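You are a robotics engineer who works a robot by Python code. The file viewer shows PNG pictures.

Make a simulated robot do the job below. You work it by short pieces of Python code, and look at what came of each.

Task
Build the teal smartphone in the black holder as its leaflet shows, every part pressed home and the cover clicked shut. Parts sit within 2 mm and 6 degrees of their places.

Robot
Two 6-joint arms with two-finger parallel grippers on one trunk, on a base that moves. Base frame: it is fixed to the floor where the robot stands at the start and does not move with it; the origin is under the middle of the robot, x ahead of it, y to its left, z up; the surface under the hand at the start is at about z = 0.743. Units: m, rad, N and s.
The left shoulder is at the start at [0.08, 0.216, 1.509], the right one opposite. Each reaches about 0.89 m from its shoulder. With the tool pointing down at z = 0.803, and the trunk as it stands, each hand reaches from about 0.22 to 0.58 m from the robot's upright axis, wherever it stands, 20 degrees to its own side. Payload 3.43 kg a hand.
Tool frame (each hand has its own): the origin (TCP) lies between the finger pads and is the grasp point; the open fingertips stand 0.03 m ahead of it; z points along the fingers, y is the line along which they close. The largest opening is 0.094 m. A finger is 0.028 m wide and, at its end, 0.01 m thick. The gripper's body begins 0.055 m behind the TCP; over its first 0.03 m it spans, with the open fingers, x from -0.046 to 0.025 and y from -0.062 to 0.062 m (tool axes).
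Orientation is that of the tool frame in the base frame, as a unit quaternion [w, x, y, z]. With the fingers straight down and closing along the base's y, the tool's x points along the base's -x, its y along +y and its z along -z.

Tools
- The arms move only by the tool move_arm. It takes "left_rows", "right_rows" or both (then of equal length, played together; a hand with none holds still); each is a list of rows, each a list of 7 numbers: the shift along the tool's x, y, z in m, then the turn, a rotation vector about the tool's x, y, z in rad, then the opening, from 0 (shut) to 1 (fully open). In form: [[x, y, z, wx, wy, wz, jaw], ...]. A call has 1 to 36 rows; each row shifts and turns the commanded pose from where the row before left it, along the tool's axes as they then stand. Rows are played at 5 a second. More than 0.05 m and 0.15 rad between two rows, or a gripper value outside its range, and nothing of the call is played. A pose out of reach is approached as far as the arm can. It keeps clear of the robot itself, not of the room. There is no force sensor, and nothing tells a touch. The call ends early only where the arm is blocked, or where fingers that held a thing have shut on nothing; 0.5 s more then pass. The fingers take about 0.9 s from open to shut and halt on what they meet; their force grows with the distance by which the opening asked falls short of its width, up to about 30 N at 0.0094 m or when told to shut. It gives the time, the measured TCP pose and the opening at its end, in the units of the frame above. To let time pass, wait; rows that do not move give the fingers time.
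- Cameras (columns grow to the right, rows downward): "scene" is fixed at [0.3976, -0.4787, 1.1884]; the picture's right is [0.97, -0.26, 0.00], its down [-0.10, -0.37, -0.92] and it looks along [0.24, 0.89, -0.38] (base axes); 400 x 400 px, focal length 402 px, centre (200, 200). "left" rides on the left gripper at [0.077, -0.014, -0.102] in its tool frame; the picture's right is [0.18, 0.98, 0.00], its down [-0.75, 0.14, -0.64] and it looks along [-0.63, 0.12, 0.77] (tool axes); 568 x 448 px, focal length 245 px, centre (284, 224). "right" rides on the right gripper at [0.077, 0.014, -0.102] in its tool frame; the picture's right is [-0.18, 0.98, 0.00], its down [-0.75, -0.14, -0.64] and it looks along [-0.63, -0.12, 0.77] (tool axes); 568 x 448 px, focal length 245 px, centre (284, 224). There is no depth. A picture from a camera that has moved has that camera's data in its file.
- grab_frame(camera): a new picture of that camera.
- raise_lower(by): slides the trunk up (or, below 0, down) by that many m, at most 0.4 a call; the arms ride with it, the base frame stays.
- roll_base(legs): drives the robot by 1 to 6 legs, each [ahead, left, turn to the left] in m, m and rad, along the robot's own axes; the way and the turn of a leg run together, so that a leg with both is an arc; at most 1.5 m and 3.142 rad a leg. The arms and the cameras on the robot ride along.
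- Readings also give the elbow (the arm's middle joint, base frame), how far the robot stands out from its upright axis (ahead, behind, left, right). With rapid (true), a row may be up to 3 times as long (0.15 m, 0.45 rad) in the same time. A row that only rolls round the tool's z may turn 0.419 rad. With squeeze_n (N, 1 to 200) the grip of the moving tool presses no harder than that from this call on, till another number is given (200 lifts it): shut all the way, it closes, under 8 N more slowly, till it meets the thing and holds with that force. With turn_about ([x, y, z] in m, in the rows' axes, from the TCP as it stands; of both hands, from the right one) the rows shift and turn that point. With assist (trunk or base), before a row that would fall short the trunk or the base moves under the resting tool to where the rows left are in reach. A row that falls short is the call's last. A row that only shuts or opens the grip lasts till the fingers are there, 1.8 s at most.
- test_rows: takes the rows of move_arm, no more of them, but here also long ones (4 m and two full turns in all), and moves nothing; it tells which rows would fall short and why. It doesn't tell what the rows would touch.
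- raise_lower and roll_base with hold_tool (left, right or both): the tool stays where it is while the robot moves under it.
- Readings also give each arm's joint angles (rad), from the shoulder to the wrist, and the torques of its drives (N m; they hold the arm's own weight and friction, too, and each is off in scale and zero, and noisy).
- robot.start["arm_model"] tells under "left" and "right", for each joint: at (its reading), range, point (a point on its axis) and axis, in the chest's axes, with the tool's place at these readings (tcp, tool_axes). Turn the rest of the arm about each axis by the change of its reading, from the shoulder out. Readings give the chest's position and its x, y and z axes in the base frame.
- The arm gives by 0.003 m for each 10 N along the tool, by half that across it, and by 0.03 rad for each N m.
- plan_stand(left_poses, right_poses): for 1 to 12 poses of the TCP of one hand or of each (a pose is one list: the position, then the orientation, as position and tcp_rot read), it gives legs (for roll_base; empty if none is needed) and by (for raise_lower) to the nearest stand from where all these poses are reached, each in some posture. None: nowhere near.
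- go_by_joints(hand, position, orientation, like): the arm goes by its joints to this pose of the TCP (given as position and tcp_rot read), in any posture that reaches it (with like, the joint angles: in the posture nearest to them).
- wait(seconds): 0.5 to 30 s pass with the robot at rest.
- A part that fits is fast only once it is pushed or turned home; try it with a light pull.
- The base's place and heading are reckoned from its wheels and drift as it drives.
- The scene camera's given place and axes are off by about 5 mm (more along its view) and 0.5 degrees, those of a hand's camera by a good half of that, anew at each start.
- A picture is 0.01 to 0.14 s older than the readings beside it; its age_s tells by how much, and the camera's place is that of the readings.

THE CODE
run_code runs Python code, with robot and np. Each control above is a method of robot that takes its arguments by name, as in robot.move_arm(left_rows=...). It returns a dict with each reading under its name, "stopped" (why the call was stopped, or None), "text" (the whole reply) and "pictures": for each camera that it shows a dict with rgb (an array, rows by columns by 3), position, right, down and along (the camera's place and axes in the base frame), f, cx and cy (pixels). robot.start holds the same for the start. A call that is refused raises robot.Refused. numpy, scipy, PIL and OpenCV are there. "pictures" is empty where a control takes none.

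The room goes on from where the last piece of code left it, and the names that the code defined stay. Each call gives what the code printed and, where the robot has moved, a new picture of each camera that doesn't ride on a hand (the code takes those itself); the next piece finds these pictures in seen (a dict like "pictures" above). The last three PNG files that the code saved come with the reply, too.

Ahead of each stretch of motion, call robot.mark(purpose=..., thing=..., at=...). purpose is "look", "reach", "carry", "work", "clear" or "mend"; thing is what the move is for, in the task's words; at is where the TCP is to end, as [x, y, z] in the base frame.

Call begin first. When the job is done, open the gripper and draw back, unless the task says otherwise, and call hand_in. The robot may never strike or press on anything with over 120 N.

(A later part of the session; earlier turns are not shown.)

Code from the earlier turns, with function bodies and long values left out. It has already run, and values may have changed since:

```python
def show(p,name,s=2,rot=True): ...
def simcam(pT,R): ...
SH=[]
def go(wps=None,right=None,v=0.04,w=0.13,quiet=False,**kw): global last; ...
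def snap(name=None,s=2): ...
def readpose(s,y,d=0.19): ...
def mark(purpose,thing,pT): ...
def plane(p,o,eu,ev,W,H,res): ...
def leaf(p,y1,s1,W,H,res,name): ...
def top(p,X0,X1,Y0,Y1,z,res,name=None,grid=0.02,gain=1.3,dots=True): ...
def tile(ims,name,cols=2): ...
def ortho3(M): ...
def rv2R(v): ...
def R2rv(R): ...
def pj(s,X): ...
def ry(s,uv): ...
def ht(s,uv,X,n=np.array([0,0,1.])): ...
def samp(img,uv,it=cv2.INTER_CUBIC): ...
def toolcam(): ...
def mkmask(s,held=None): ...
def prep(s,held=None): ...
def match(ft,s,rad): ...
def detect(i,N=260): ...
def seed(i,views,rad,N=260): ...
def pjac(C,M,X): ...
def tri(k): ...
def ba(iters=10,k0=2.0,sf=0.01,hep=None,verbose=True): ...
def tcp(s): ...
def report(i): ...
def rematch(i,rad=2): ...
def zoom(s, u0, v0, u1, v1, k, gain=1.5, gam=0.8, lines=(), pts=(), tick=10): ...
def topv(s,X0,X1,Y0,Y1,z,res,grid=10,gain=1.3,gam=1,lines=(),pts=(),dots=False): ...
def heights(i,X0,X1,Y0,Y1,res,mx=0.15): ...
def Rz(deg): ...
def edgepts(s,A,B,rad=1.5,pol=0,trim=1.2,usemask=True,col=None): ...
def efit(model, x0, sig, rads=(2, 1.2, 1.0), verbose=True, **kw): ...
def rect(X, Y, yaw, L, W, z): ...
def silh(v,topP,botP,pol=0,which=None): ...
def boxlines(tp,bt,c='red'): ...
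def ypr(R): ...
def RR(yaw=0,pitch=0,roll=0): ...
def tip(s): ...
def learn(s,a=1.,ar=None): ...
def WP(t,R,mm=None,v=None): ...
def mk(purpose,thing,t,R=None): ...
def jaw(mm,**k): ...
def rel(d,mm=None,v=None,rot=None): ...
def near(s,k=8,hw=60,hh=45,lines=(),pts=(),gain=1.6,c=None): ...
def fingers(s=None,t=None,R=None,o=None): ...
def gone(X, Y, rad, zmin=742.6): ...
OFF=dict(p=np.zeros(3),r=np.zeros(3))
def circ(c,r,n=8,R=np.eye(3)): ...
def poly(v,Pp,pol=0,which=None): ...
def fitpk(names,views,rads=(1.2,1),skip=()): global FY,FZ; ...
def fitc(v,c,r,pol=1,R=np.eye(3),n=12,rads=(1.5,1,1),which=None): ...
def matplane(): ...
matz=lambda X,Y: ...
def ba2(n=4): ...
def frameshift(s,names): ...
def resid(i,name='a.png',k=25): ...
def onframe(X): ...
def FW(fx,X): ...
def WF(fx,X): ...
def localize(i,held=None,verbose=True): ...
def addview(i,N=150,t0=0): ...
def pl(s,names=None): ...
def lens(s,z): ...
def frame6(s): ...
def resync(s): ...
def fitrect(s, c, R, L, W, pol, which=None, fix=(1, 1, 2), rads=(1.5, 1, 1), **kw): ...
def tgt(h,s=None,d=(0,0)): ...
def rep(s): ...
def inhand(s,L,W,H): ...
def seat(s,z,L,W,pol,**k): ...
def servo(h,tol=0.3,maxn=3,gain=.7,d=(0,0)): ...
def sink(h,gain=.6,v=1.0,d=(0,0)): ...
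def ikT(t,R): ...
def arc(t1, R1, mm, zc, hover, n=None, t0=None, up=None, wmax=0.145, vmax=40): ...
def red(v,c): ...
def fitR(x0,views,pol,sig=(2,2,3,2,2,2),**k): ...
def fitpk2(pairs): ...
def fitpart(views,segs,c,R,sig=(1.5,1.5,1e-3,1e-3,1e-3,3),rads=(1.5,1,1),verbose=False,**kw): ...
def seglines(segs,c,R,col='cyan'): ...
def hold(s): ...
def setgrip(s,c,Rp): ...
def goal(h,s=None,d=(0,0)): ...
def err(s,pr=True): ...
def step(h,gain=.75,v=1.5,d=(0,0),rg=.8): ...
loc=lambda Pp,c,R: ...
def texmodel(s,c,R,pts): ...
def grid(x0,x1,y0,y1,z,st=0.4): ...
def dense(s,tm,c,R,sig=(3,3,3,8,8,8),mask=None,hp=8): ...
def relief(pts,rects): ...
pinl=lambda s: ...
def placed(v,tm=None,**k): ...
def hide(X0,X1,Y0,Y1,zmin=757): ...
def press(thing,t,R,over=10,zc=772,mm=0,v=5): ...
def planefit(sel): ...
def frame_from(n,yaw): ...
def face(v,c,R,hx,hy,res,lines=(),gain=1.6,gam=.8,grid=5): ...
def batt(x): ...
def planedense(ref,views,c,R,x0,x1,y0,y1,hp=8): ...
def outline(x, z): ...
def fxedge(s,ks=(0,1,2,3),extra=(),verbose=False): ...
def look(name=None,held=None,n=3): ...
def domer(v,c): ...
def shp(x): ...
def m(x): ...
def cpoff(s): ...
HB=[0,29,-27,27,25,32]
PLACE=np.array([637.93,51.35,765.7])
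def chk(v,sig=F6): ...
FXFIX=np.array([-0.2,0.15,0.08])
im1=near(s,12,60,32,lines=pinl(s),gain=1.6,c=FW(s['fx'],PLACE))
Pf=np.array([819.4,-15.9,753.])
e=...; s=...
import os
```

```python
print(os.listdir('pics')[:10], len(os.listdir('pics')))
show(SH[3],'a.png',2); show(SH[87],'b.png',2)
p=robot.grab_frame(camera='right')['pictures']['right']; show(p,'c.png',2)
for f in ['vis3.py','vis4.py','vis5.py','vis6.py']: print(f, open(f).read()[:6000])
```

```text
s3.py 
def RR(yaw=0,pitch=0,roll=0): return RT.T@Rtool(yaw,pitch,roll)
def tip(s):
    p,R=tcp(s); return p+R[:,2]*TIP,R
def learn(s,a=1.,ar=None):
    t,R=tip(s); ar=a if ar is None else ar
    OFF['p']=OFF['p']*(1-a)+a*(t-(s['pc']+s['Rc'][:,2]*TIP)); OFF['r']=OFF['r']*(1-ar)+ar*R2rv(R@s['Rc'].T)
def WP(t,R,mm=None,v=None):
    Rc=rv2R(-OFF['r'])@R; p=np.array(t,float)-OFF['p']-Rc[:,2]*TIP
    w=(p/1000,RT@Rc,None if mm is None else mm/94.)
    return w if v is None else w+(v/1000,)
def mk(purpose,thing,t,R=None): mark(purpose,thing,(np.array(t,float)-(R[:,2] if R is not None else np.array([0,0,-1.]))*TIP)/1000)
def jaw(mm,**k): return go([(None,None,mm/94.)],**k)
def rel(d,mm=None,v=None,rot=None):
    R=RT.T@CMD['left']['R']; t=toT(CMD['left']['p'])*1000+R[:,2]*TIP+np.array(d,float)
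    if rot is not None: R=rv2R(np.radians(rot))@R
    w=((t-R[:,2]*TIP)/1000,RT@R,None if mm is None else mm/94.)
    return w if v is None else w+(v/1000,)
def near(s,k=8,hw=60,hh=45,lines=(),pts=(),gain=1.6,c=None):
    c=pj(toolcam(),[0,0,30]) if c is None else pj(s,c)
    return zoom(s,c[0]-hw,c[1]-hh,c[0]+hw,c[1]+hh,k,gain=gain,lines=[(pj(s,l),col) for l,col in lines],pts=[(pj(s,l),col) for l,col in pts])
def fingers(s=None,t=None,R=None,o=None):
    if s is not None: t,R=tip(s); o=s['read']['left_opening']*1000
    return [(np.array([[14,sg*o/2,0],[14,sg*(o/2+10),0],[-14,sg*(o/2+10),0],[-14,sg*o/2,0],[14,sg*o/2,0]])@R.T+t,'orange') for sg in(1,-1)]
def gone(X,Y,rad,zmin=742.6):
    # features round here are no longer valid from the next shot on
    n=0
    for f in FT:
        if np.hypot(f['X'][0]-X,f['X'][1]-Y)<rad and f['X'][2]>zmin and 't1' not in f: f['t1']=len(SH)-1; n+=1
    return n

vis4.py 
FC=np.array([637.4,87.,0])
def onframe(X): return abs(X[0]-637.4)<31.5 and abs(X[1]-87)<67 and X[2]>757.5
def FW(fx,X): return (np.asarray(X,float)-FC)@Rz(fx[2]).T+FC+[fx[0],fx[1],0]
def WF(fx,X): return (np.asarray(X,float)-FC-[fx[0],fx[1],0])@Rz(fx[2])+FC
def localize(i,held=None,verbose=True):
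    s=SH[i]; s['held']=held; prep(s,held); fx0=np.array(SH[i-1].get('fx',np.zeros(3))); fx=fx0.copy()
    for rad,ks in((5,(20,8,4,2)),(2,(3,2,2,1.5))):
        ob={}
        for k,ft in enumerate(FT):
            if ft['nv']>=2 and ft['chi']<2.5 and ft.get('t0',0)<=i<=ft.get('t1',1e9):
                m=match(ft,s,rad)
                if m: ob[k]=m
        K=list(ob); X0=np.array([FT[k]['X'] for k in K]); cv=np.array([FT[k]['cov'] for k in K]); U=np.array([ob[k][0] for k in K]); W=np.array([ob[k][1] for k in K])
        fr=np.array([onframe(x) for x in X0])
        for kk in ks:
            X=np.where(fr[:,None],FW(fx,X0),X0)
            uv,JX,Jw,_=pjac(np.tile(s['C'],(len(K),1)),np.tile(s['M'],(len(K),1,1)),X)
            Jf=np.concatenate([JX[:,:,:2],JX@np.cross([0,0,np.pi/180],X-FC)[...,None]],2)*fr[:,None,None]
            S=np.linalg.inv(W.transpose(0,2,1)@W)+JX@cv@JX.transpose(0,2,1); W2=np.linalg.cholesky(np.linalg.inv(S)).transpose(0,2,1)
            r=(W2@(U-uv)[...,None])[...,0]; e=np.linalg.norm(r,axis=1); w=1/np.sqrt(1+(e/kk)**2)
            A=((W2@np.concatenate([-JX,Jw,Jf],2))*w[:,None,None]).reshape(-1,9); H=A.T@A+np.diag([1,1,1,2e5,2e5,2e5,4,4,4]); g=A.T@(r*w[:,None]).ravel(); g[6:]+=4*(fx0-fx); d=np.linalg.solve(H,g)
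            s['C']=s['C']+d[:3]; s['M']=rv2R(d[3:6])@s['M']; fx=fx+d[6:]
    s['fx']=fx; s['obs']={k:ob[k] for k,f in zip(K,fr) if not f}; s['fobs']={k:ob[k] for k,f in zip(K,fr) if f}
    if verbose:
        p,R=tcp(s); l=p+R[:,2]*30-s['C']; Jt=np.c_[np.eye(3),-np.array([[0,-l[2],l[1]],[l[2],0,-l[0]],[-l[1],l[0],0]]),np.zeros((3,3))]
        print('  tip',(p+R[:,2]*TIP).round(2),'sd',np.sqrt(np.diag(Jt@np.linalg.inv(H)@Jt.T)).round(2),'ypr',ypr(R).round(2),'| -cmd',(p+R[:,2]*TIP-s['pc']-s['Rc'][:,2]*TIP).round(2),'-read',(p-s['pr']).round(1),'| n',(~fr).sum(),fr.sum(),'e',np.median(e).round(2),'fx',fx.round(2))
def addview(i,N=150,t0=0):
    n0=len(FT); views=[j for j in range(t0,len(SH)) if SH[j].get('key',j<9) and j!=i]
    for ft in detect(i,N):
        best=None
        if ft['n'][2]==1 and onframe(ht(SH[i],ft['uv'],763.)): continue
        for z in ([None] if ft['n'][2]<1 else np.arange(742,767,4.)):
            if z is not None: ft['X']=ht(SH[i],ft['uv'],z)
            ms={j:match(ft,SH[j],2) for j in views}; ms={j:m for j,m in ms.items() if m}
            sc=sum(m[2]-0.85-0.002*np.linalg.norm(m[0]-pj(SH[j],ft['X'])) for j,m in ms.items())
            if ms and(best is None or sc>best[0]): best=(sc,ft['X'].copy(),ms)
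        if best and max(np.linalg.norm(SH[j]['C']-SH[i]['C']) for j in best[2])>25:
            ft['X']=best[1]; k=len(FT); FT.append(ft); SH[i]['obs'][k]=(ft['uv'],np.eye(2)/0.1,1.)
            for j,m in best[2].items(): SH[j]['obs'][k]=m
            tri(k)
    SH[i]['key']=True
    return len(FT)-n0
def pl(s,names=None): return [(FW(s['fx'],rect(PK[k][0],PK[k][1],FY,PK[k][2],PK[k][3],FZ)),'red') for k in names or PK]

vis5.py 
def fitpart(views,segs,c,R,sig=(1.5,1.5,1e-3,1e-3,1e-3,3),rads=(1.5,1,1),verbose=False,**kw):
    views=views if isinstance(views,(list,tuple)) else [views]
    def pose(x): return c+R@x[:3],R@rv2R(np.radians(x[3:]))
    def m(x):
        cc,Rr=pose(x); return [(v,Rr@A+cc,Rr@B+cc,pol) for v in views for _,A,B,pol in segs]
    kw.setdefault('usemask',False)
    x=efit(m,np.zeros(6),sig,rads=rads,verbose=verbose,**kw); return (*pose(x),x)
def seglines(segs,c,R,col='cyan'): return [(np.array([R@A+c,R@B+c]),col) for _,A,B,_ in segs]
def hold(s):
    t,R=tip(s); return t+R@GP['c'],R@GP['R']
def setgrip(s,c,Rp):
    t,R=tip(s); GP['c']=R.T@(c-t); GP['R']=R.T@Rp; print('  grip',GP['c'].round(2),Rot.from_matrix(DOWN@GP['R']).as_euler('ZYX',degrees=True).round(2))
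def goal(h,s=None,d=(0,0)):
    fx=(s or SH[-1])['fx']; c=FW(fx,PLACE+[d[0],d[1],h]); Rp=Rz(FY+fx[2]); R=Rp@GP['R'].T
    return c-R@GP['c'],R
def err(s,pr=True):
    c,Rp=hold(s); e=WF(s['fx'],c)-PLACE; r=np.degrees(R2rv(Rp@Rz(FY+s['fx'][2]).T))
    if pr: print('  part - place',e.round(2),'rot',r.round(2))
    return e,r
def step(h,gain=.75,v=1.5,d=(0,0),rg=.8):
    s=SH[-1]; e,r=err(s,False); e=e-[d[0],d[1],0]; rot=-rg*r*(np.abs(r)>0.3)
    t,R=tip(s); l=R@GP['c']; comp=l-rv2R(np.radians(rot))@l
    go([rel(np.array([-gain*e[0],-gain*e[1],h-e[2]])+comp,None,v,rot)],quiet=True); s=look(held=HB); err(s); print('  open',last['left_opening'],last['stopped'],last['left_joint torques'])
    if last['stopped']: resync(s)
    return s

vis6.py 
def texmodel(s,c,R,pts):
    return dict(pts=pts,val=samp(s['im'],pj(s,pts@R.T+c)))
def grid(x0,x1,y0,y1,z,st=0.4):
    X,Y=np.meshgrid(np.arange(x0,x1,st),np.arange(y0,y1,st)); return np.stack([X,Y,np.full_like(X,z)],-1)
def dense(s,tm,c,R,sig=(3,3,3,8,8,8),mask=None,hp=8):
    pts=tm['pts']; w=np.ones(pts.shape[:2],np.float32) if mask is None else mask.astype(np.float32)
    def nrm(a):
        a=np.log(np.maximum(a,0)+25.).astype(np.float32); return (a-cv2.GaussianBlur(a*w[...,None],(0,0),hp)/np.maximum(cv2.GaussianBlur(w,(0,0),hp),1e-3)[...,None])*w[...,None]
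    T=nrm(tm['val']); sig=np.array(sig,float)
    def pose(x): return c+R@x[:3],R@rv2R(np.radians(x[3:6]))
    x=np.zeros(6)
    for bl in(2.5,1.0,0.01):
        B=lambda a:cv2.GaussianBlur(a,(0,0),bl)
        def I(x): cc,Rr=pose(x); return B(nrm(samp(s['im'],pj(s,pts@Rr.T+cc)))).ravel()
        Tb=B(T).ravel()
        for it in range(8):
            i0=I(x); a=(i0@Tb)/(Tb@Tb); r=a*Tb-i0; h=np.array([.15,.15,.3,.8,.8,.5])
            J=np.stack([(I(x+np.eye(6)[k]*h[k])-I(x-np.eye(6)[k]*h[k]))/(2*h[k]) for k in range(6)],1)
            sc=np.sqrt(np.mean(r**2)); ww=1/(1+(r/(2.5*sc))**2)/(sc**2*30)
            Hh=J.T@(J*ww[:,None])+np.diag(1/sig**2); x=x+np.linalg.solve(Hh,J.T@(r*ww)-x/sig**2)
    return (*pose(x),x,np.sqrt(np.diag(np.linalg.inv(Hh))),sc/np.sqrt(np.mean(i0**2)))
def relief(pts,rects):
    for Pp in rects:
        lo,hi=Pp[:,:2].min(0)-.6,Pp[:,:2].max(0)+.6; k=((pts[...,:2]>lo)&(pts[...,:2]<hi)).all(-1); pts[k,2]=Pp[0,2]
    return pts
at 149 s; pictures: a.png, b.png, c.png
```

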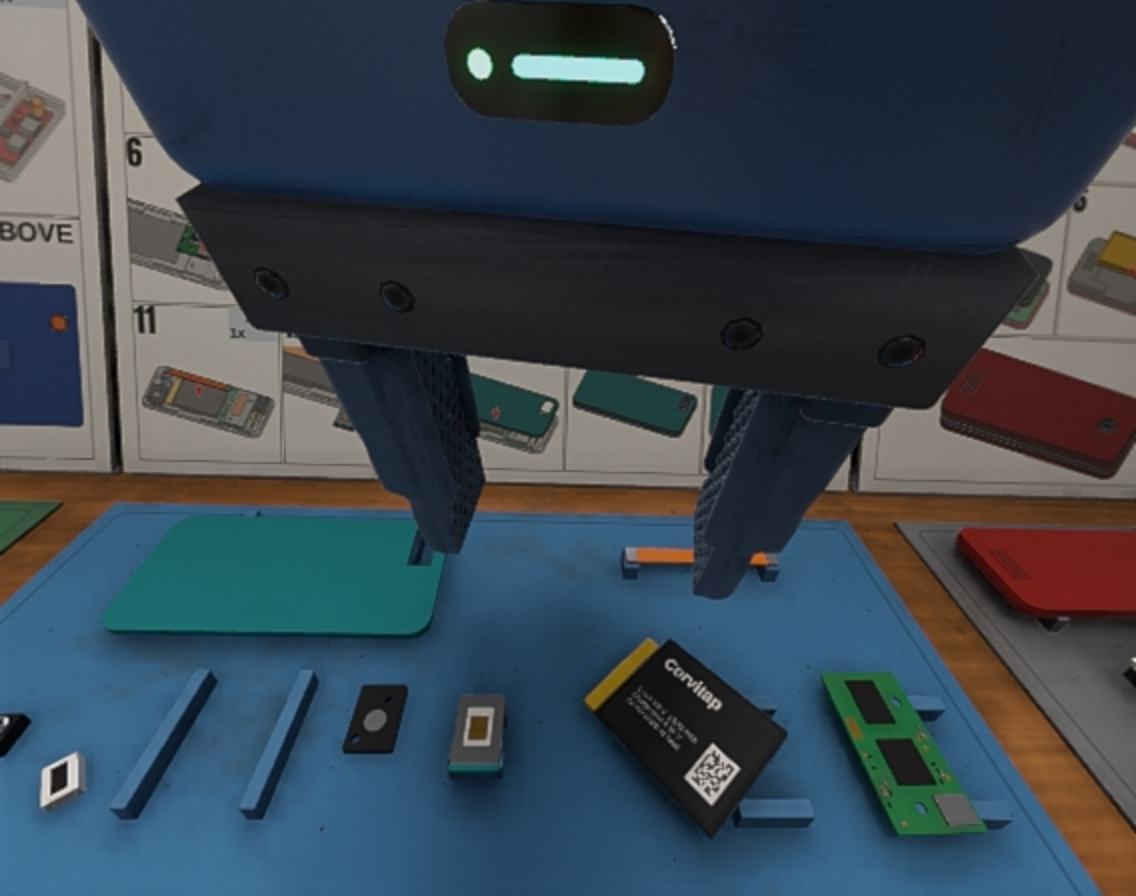

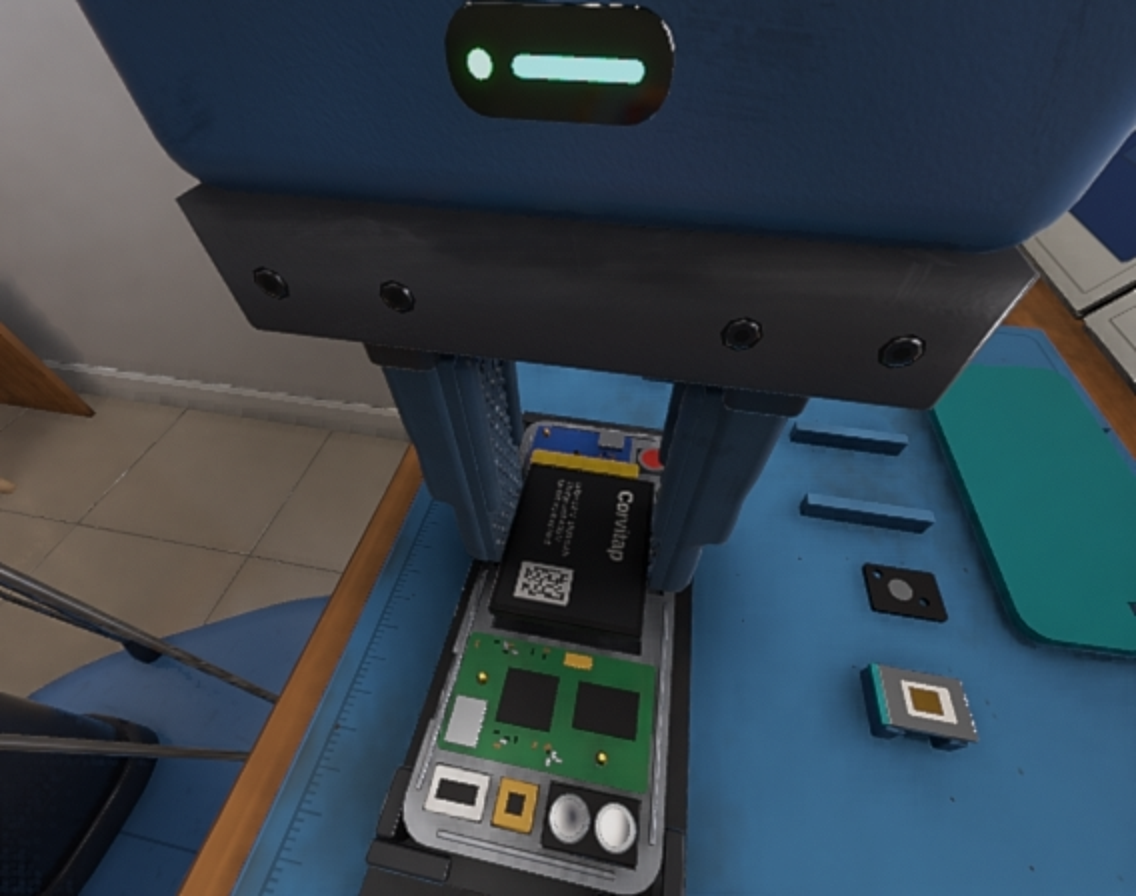

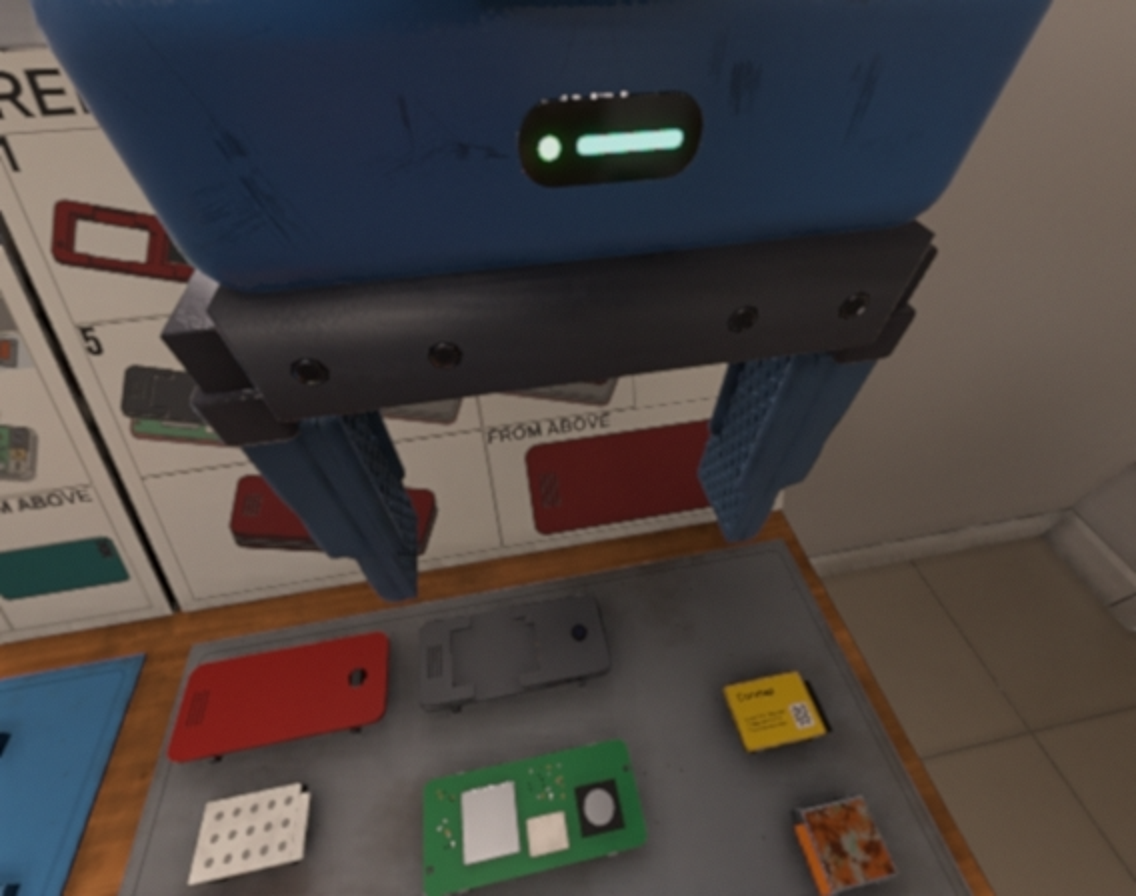

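```python
show(SH[2],'a.png',2); show(SH[1],'b.png',2)
tile([near(SH[i],6,75,40,c=Pf) for i in (63,64,83,94)],'c.png',2)
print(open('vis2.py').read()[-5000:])
```

```text
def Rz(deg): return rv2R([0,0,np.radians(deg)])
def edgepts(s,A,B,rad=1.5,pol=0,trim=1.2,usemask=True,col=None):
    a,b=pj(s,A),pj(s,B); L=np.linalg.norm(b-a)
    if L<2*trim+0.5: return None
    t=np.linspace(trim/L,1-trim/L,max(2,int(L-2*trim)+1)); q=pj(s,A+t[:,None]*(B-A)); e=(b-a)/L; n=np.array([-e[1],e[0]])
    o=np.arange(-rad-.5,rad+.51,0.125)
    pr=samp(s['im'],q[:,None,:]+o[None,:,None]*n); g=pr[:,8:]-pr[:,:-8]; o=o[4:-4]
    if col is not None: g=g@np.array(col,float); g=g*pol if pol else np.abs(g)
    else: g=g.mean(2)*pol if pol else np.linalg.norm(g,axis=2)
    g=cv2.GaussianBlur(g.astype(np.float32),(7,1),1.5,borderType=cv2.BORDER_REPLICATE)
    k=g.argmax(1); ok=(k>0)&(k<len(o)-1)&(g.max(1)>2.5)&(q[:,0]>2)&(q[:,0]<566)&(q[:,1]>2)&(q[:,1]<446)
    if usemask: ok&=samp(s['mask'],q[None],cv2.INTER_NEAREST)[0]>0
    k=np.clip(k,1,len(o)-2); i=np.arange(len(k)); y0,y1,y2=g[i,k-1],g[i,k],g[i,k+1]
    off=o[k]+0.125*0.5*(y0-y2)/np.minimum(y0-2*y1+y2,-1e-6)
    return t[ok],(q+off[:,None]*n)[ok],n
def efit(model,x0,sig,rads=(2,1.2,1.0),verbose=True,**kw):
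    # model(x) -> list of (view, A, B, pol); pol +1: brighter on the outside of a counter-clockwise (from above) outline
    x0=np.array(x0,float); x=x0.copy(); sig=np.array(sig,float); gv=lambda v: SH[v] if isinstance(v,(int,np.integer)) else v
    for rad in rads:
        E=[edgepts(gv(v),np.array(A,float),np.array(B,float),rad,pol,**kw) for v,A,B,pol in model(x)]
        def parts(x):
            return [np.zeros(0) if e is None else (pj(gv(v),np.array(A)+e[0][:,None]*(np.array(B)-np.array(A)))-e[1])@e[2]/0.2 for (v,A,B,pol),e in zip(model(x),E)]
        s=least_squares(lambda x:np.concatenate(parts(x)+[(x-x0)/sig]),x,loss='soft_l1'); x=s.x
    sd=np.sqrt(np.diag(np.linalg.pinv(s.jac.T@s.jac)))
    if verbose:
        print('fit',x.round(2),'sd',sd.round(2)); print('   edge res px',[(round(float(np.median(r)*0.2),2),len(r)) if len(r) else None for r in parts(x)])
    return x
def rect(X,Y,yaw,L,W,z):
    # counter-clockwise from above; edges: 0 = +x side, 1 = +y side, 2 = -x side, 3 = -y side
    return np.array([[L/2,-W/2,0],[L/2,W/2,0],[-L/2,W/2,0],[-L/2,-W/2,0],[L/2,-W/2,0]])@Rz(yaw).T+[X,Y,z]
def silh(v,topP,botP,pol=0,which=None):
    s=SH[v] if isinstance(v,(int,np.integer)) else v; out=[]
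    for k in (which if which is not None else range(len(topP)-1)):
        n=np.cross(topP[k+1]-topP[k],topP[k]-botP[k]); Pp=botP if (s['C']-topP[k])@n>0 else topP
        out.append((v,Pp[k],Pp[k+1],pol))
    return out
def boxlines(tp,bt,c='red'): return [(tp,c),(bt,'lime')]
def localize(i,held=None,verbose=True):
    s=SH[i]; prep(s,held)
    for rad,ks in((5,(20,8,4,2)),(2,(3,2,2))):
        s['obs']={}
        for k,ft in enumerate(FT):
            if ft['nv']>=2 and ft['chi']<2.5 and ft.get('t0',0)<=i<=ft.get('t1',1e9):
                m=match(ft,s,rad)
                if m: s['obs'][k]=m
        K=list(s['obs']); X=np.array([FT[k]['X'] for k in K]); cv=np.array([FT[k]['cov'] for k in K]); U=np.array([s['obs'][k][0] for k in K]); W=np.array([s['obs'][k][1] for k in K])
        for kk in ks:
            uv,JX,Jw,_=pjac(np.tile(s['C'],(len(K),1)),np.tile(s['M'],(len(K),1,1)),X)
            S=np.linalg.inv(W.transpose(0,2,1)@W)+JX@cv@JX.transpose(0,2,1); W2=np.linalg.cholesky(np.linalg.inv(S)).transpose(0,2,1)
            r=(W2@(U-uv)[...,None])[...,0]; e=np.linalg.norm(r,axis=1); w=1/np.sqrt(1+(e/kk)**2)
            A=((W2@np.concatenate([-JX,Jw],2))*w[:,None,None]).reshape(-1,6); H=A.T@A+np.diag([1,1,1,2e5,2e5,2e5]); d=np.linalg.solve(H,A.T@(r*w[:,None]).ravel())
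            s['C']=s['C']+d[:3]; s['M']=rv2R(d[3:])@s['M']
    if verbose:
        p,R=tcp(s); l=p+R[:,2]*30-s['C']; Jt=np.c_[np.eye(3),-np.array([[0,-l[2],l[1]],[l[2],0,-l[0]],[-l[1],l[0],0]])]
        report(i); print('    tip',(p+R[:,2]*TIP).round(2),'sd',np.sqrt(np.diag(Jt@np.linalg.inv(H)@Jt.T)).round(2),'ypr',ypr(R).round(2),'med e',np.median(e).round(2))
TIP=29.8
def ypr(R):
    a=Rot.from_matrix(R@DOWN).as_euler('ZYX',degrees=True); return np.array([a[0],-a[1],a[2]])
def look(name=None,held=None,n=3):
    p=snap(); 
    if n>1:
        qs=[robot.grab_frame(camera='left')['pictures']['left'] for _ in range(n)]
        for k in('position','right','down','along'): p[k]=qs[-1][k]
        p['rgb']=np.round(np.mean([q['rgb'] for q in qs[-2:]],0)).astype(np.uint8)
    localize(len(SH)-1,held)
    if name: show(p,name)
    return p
at 149 s; pictures: a.png, b.png, c.png
```

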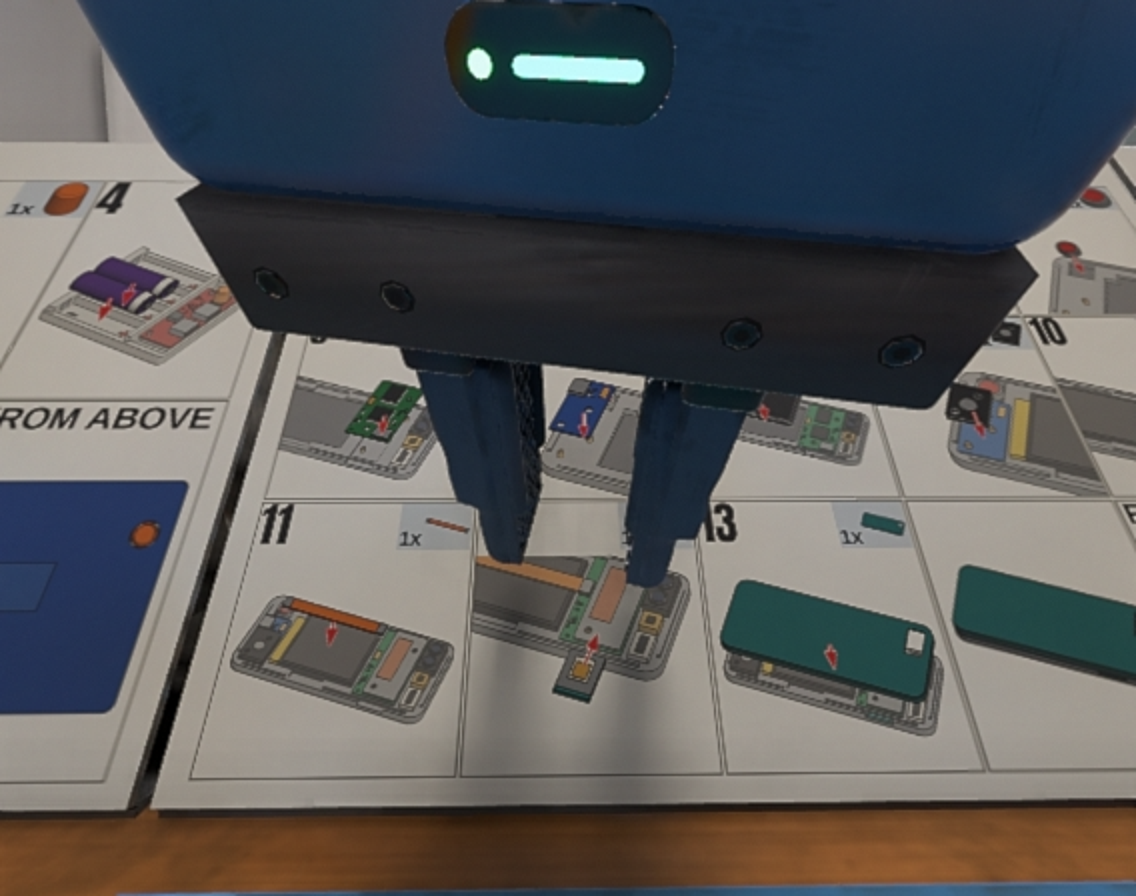

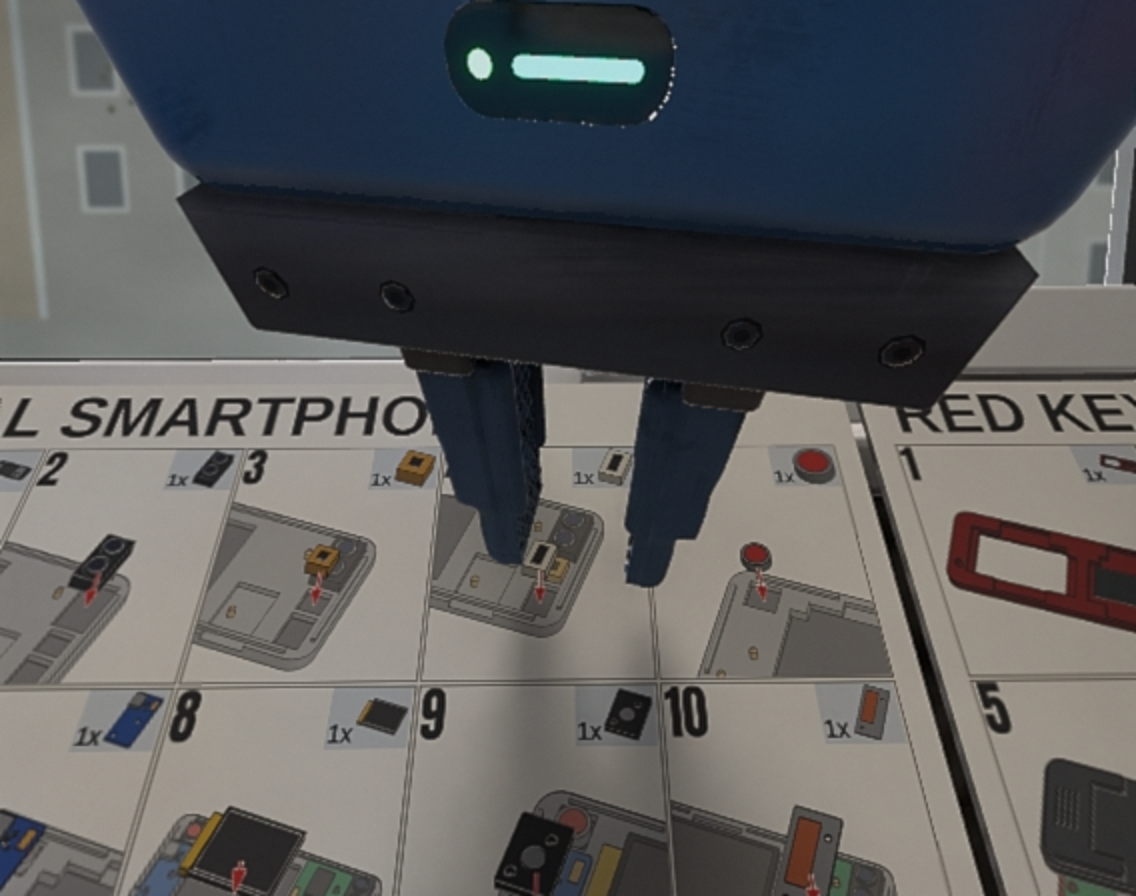

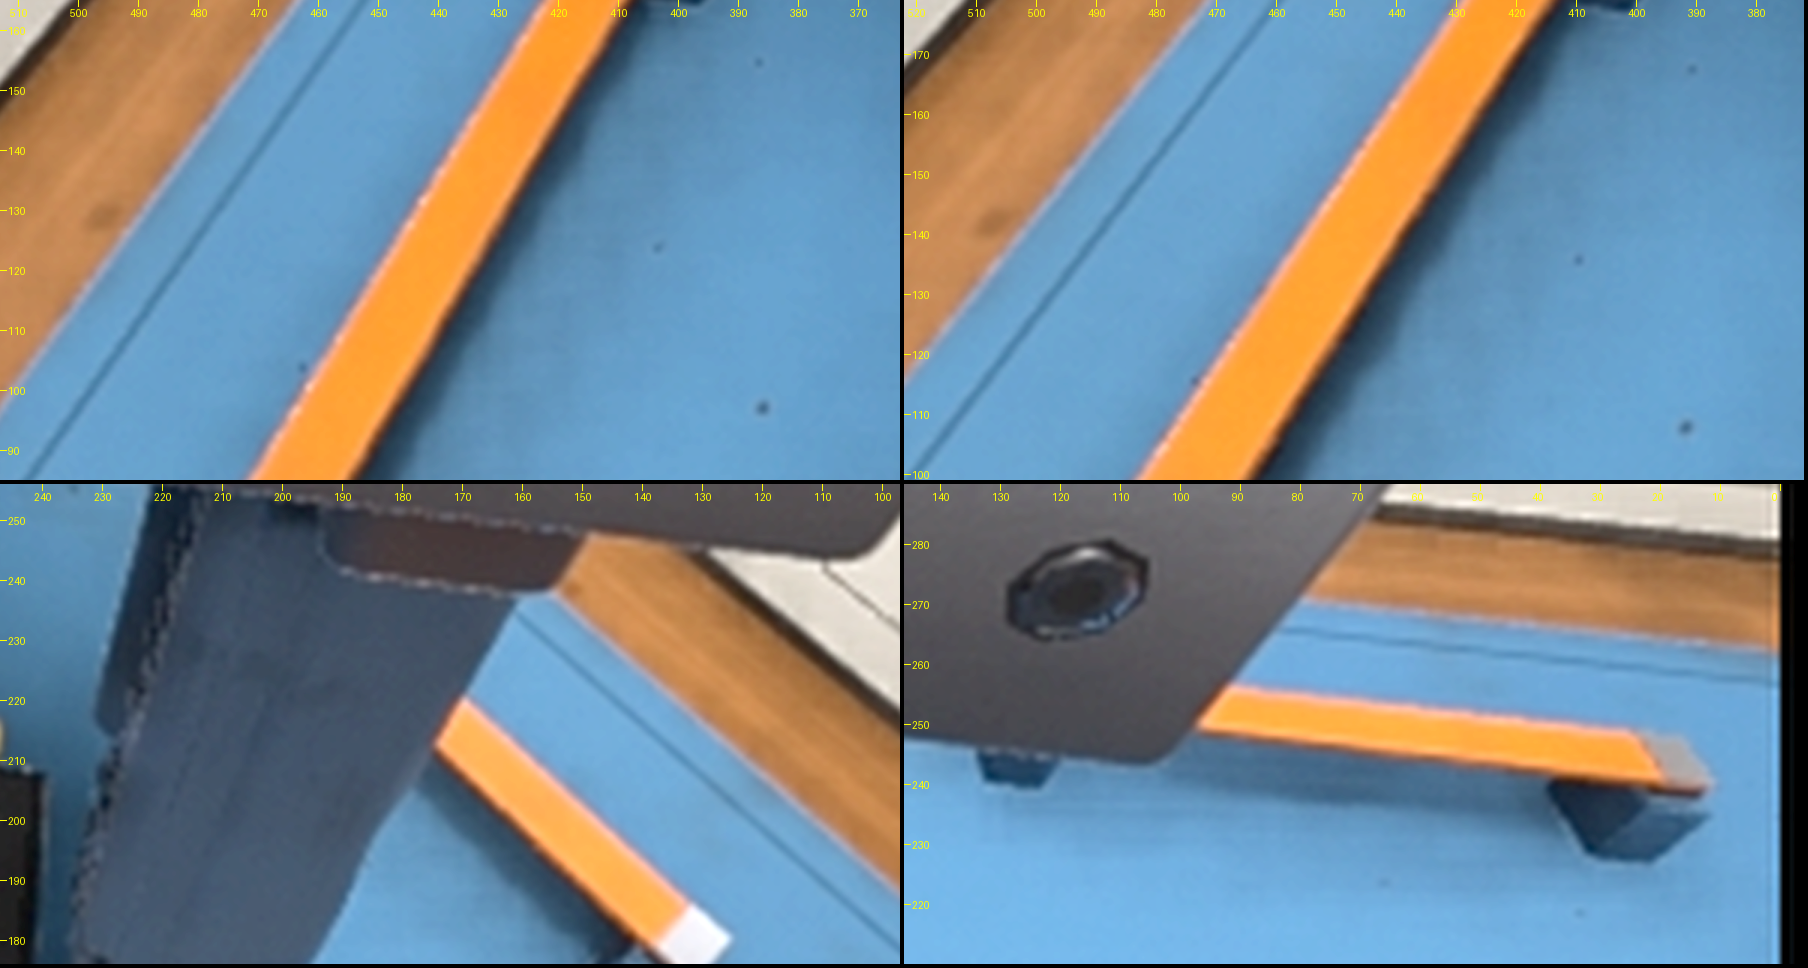

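```python
s=SH[2]
def zz(s,x0,y0,x1,y1,k,**kw): # coordinates of the 2x upright picture
    return zoom(s,568-x1/2,448-y1/2,568-x0/2,448-y0/2,k,**kw)
tile([zz(s,220,500,470,730,7,gain=1.4),zz(s,465,500,715,730,7,gain=1.4)],'a.png',2)
ims=[]
for i in (63,64,3,83,94,106):
    for Y in (17,-49):
        ims.append(near(SH[i],8,28,22,c=np.array([819.4,Y,750]),gain=1.4))
tile(ims,'b.png',4)
```

```text
at 149 s; pictures: a.png, b.png
```

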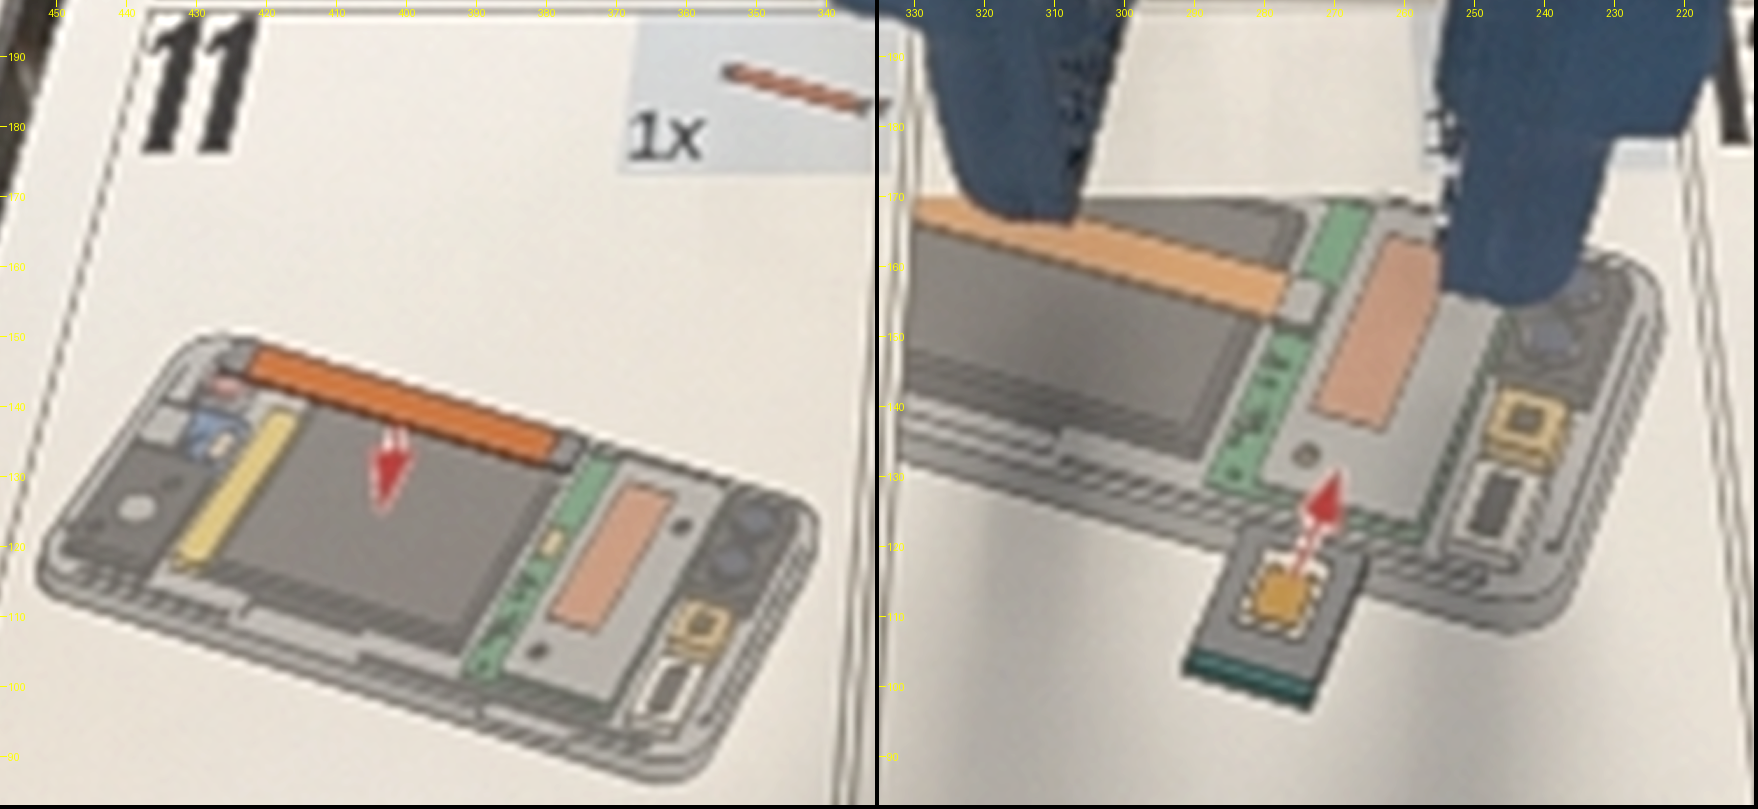

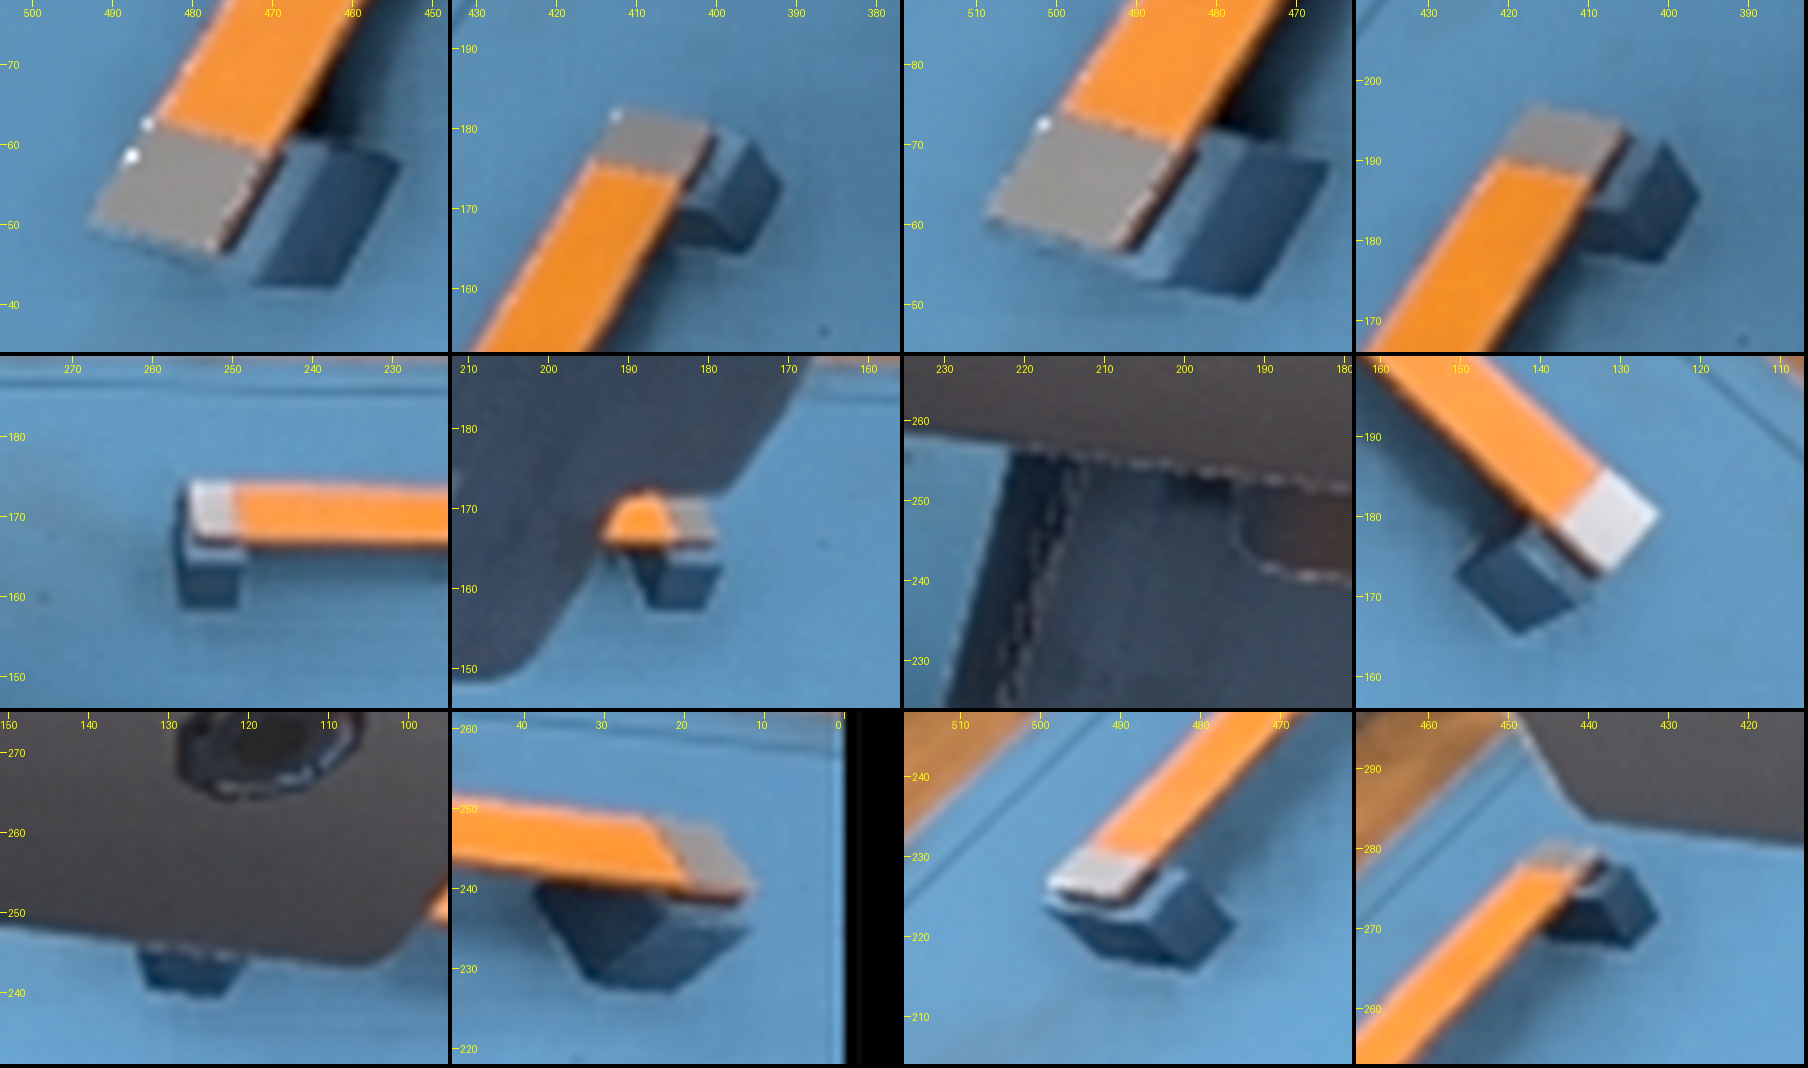

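```python
def flexm(x,views):
    X,Y,yaw,W,Lo,z,th=x; Pp=rect(X,Y,yaw,W,Lo,z); Pb=rect(X,Y,yaw,W,Lo,z-th); out=[]
    for v in views:
        out+=silh(v,Pp,Pb,-1,which=[0,2])+poly(v,Pp,-1,which=[1,3])
    return out
for vs in ([63,64,65,3,83,84,94,95,106,107,66],[63,3,83,94,106,4,5,6,71,72,43]):
    x=efit(lambda x:flexm(x,vs),[819.4,-15.9,0.7,8.5,60,753,0.6],[2,2,2,2,3,2,1],col=[1,0,-1],rads=(2,1.2,1))
xF=x
L=[(rect(*x[:6]),'cyan')]
tile([topv(i,805,835,-60,28,x[5],0.1,lines=L) for i in (63,64,83,94)],'a.png',2)
```

```text
fit [819.5  -15.94   0.62   7.99  62.3  752.9    0.59] sd [0.02 0.01 0.02 0.04 0.03 0.03 0.05]
   edge res px [(-0.05, 130), (0.0, 129), (-0.09, 13), (0.02, 10), (0.02, 137), (-0.04, 137), (0.0, 14), (-0.03, 10), (-0.01, 138), (0.04, 137), (-0.02, 14), (-0.07, 10), (-0.06, 12), (-0.35, 11), (0.23, 4), None, (-0.06, 29), (-0.0, 29), None, (0.01, 7), (-0.08, 29), (0.04, 28), None, (0.38, 7), (0.12, 60), (-0.03, 70), None, (0.01, 8), (0.07, 61), (-0.01, 71), None, (-0.16, 8), (-0.0, 64), (0.02, 63), (0.28, 7), (-0.19, 5), (-0.1, 65), (0.07, 64), (0.44, 7), (-0.17, 6), (-0.08, 47), (0.05, 40), (0.23, 6), None]
fit [819.53 -16.18   0.59   8.04  61.89 752.85   0.55] sd [0.02 0.05 0.03 0.05 0.09 0.04 0.06]
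   edge res px [(-0.01, 129), (0.02, 128), None, (0.02, 10), (-0.04, 12), (-0.34, 11), (-0.2, 5), None, (-0.06, 29), (-0.07, 28), None, (0.08, 7), (0.1, 60), (-0.01, 70), None, (-0.01, 8), (-0.06, 63), (0.03, 63), (-0.1, 7), (-0.22, 6), None, None, None, None, None, None, None, None, None, None, None, None, None, None, None, None, None, None, None, None, (-0.13, 31), (-0.0, 31), (0.56, 10), (-0.72, 6)]
at 149 s; pictures: a.png
```

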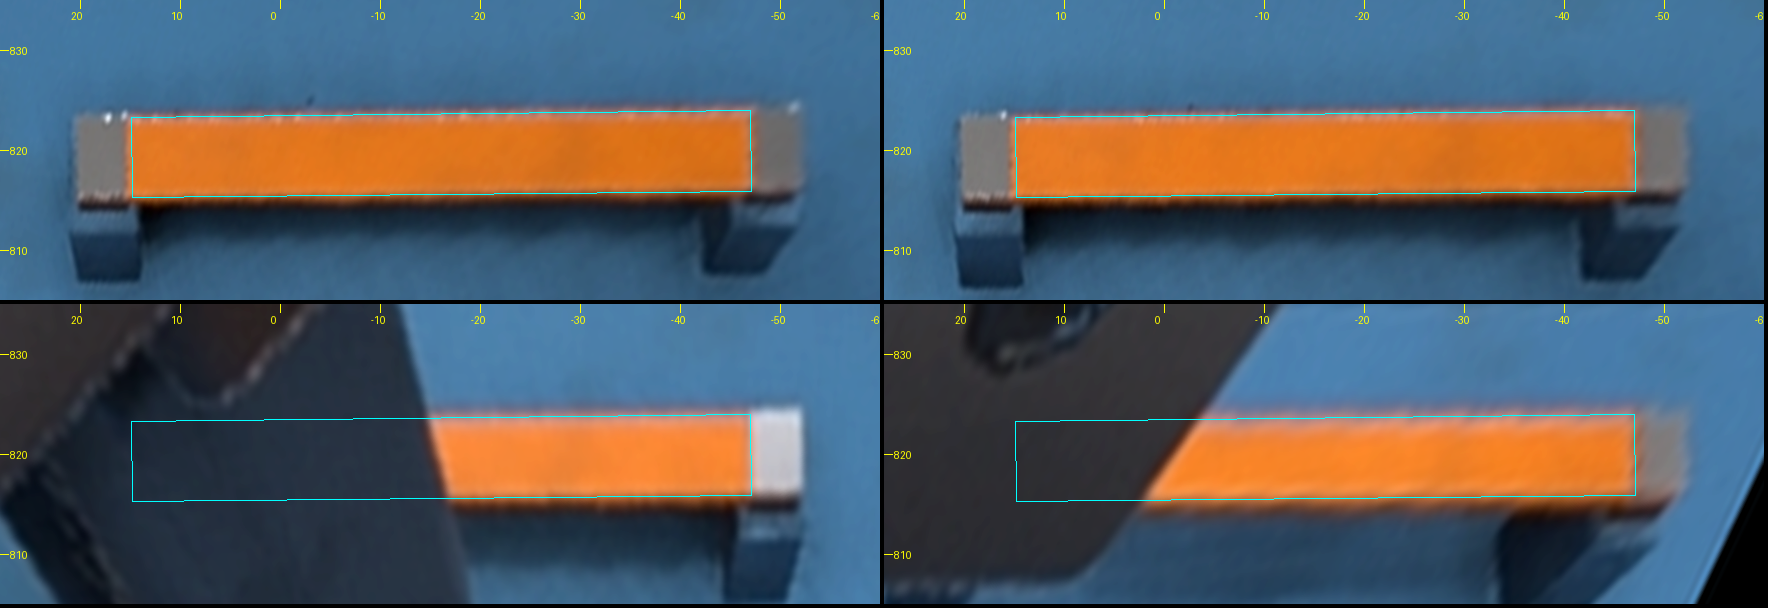

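```python
OFF['r']=np.zeros(3); tF=np.array([819.5,-15.95,751.6]); RF=RR(-89.4)
mk('reach','flex cable',tF,RF)
go(arc(tF,RF,22,790,7),w=0.149,squeeze_n=30)
s=look('a.png'); learn(s); print(OFF)
near(s,6,100,90,lines=fingers(s)+[(rect(*xF[:6]),'cyan')]).save('b.png')
```

```text
left t 152.3 n 13 T [ 0.8215 -0.0154  0.7905] err mm [1.5 0.2 3.9] deg [-0.11 -0.23  0.35] open 0.0213  
shot 111
  tip [820.42 -15.65 759.18] sd [0.08 0.05 0.09] ypr [-89.24  -0.02   0.08] | -cmd [ 0.42 -0.1   2.38] -read [ 1.5 -1.4  0.3] | n 15 0 e 0.68 fx [-0.2   0.15  0.08]
  fx edge [-0.2   0.15  0.08]
{'p': array([ 0.42421394, -0.10106917,  2.38217816]), 'r': array([ 0.00029542, -0.00142154,  0.00280107])}
at 152 s; pictures: scene, a.png, b.png
```

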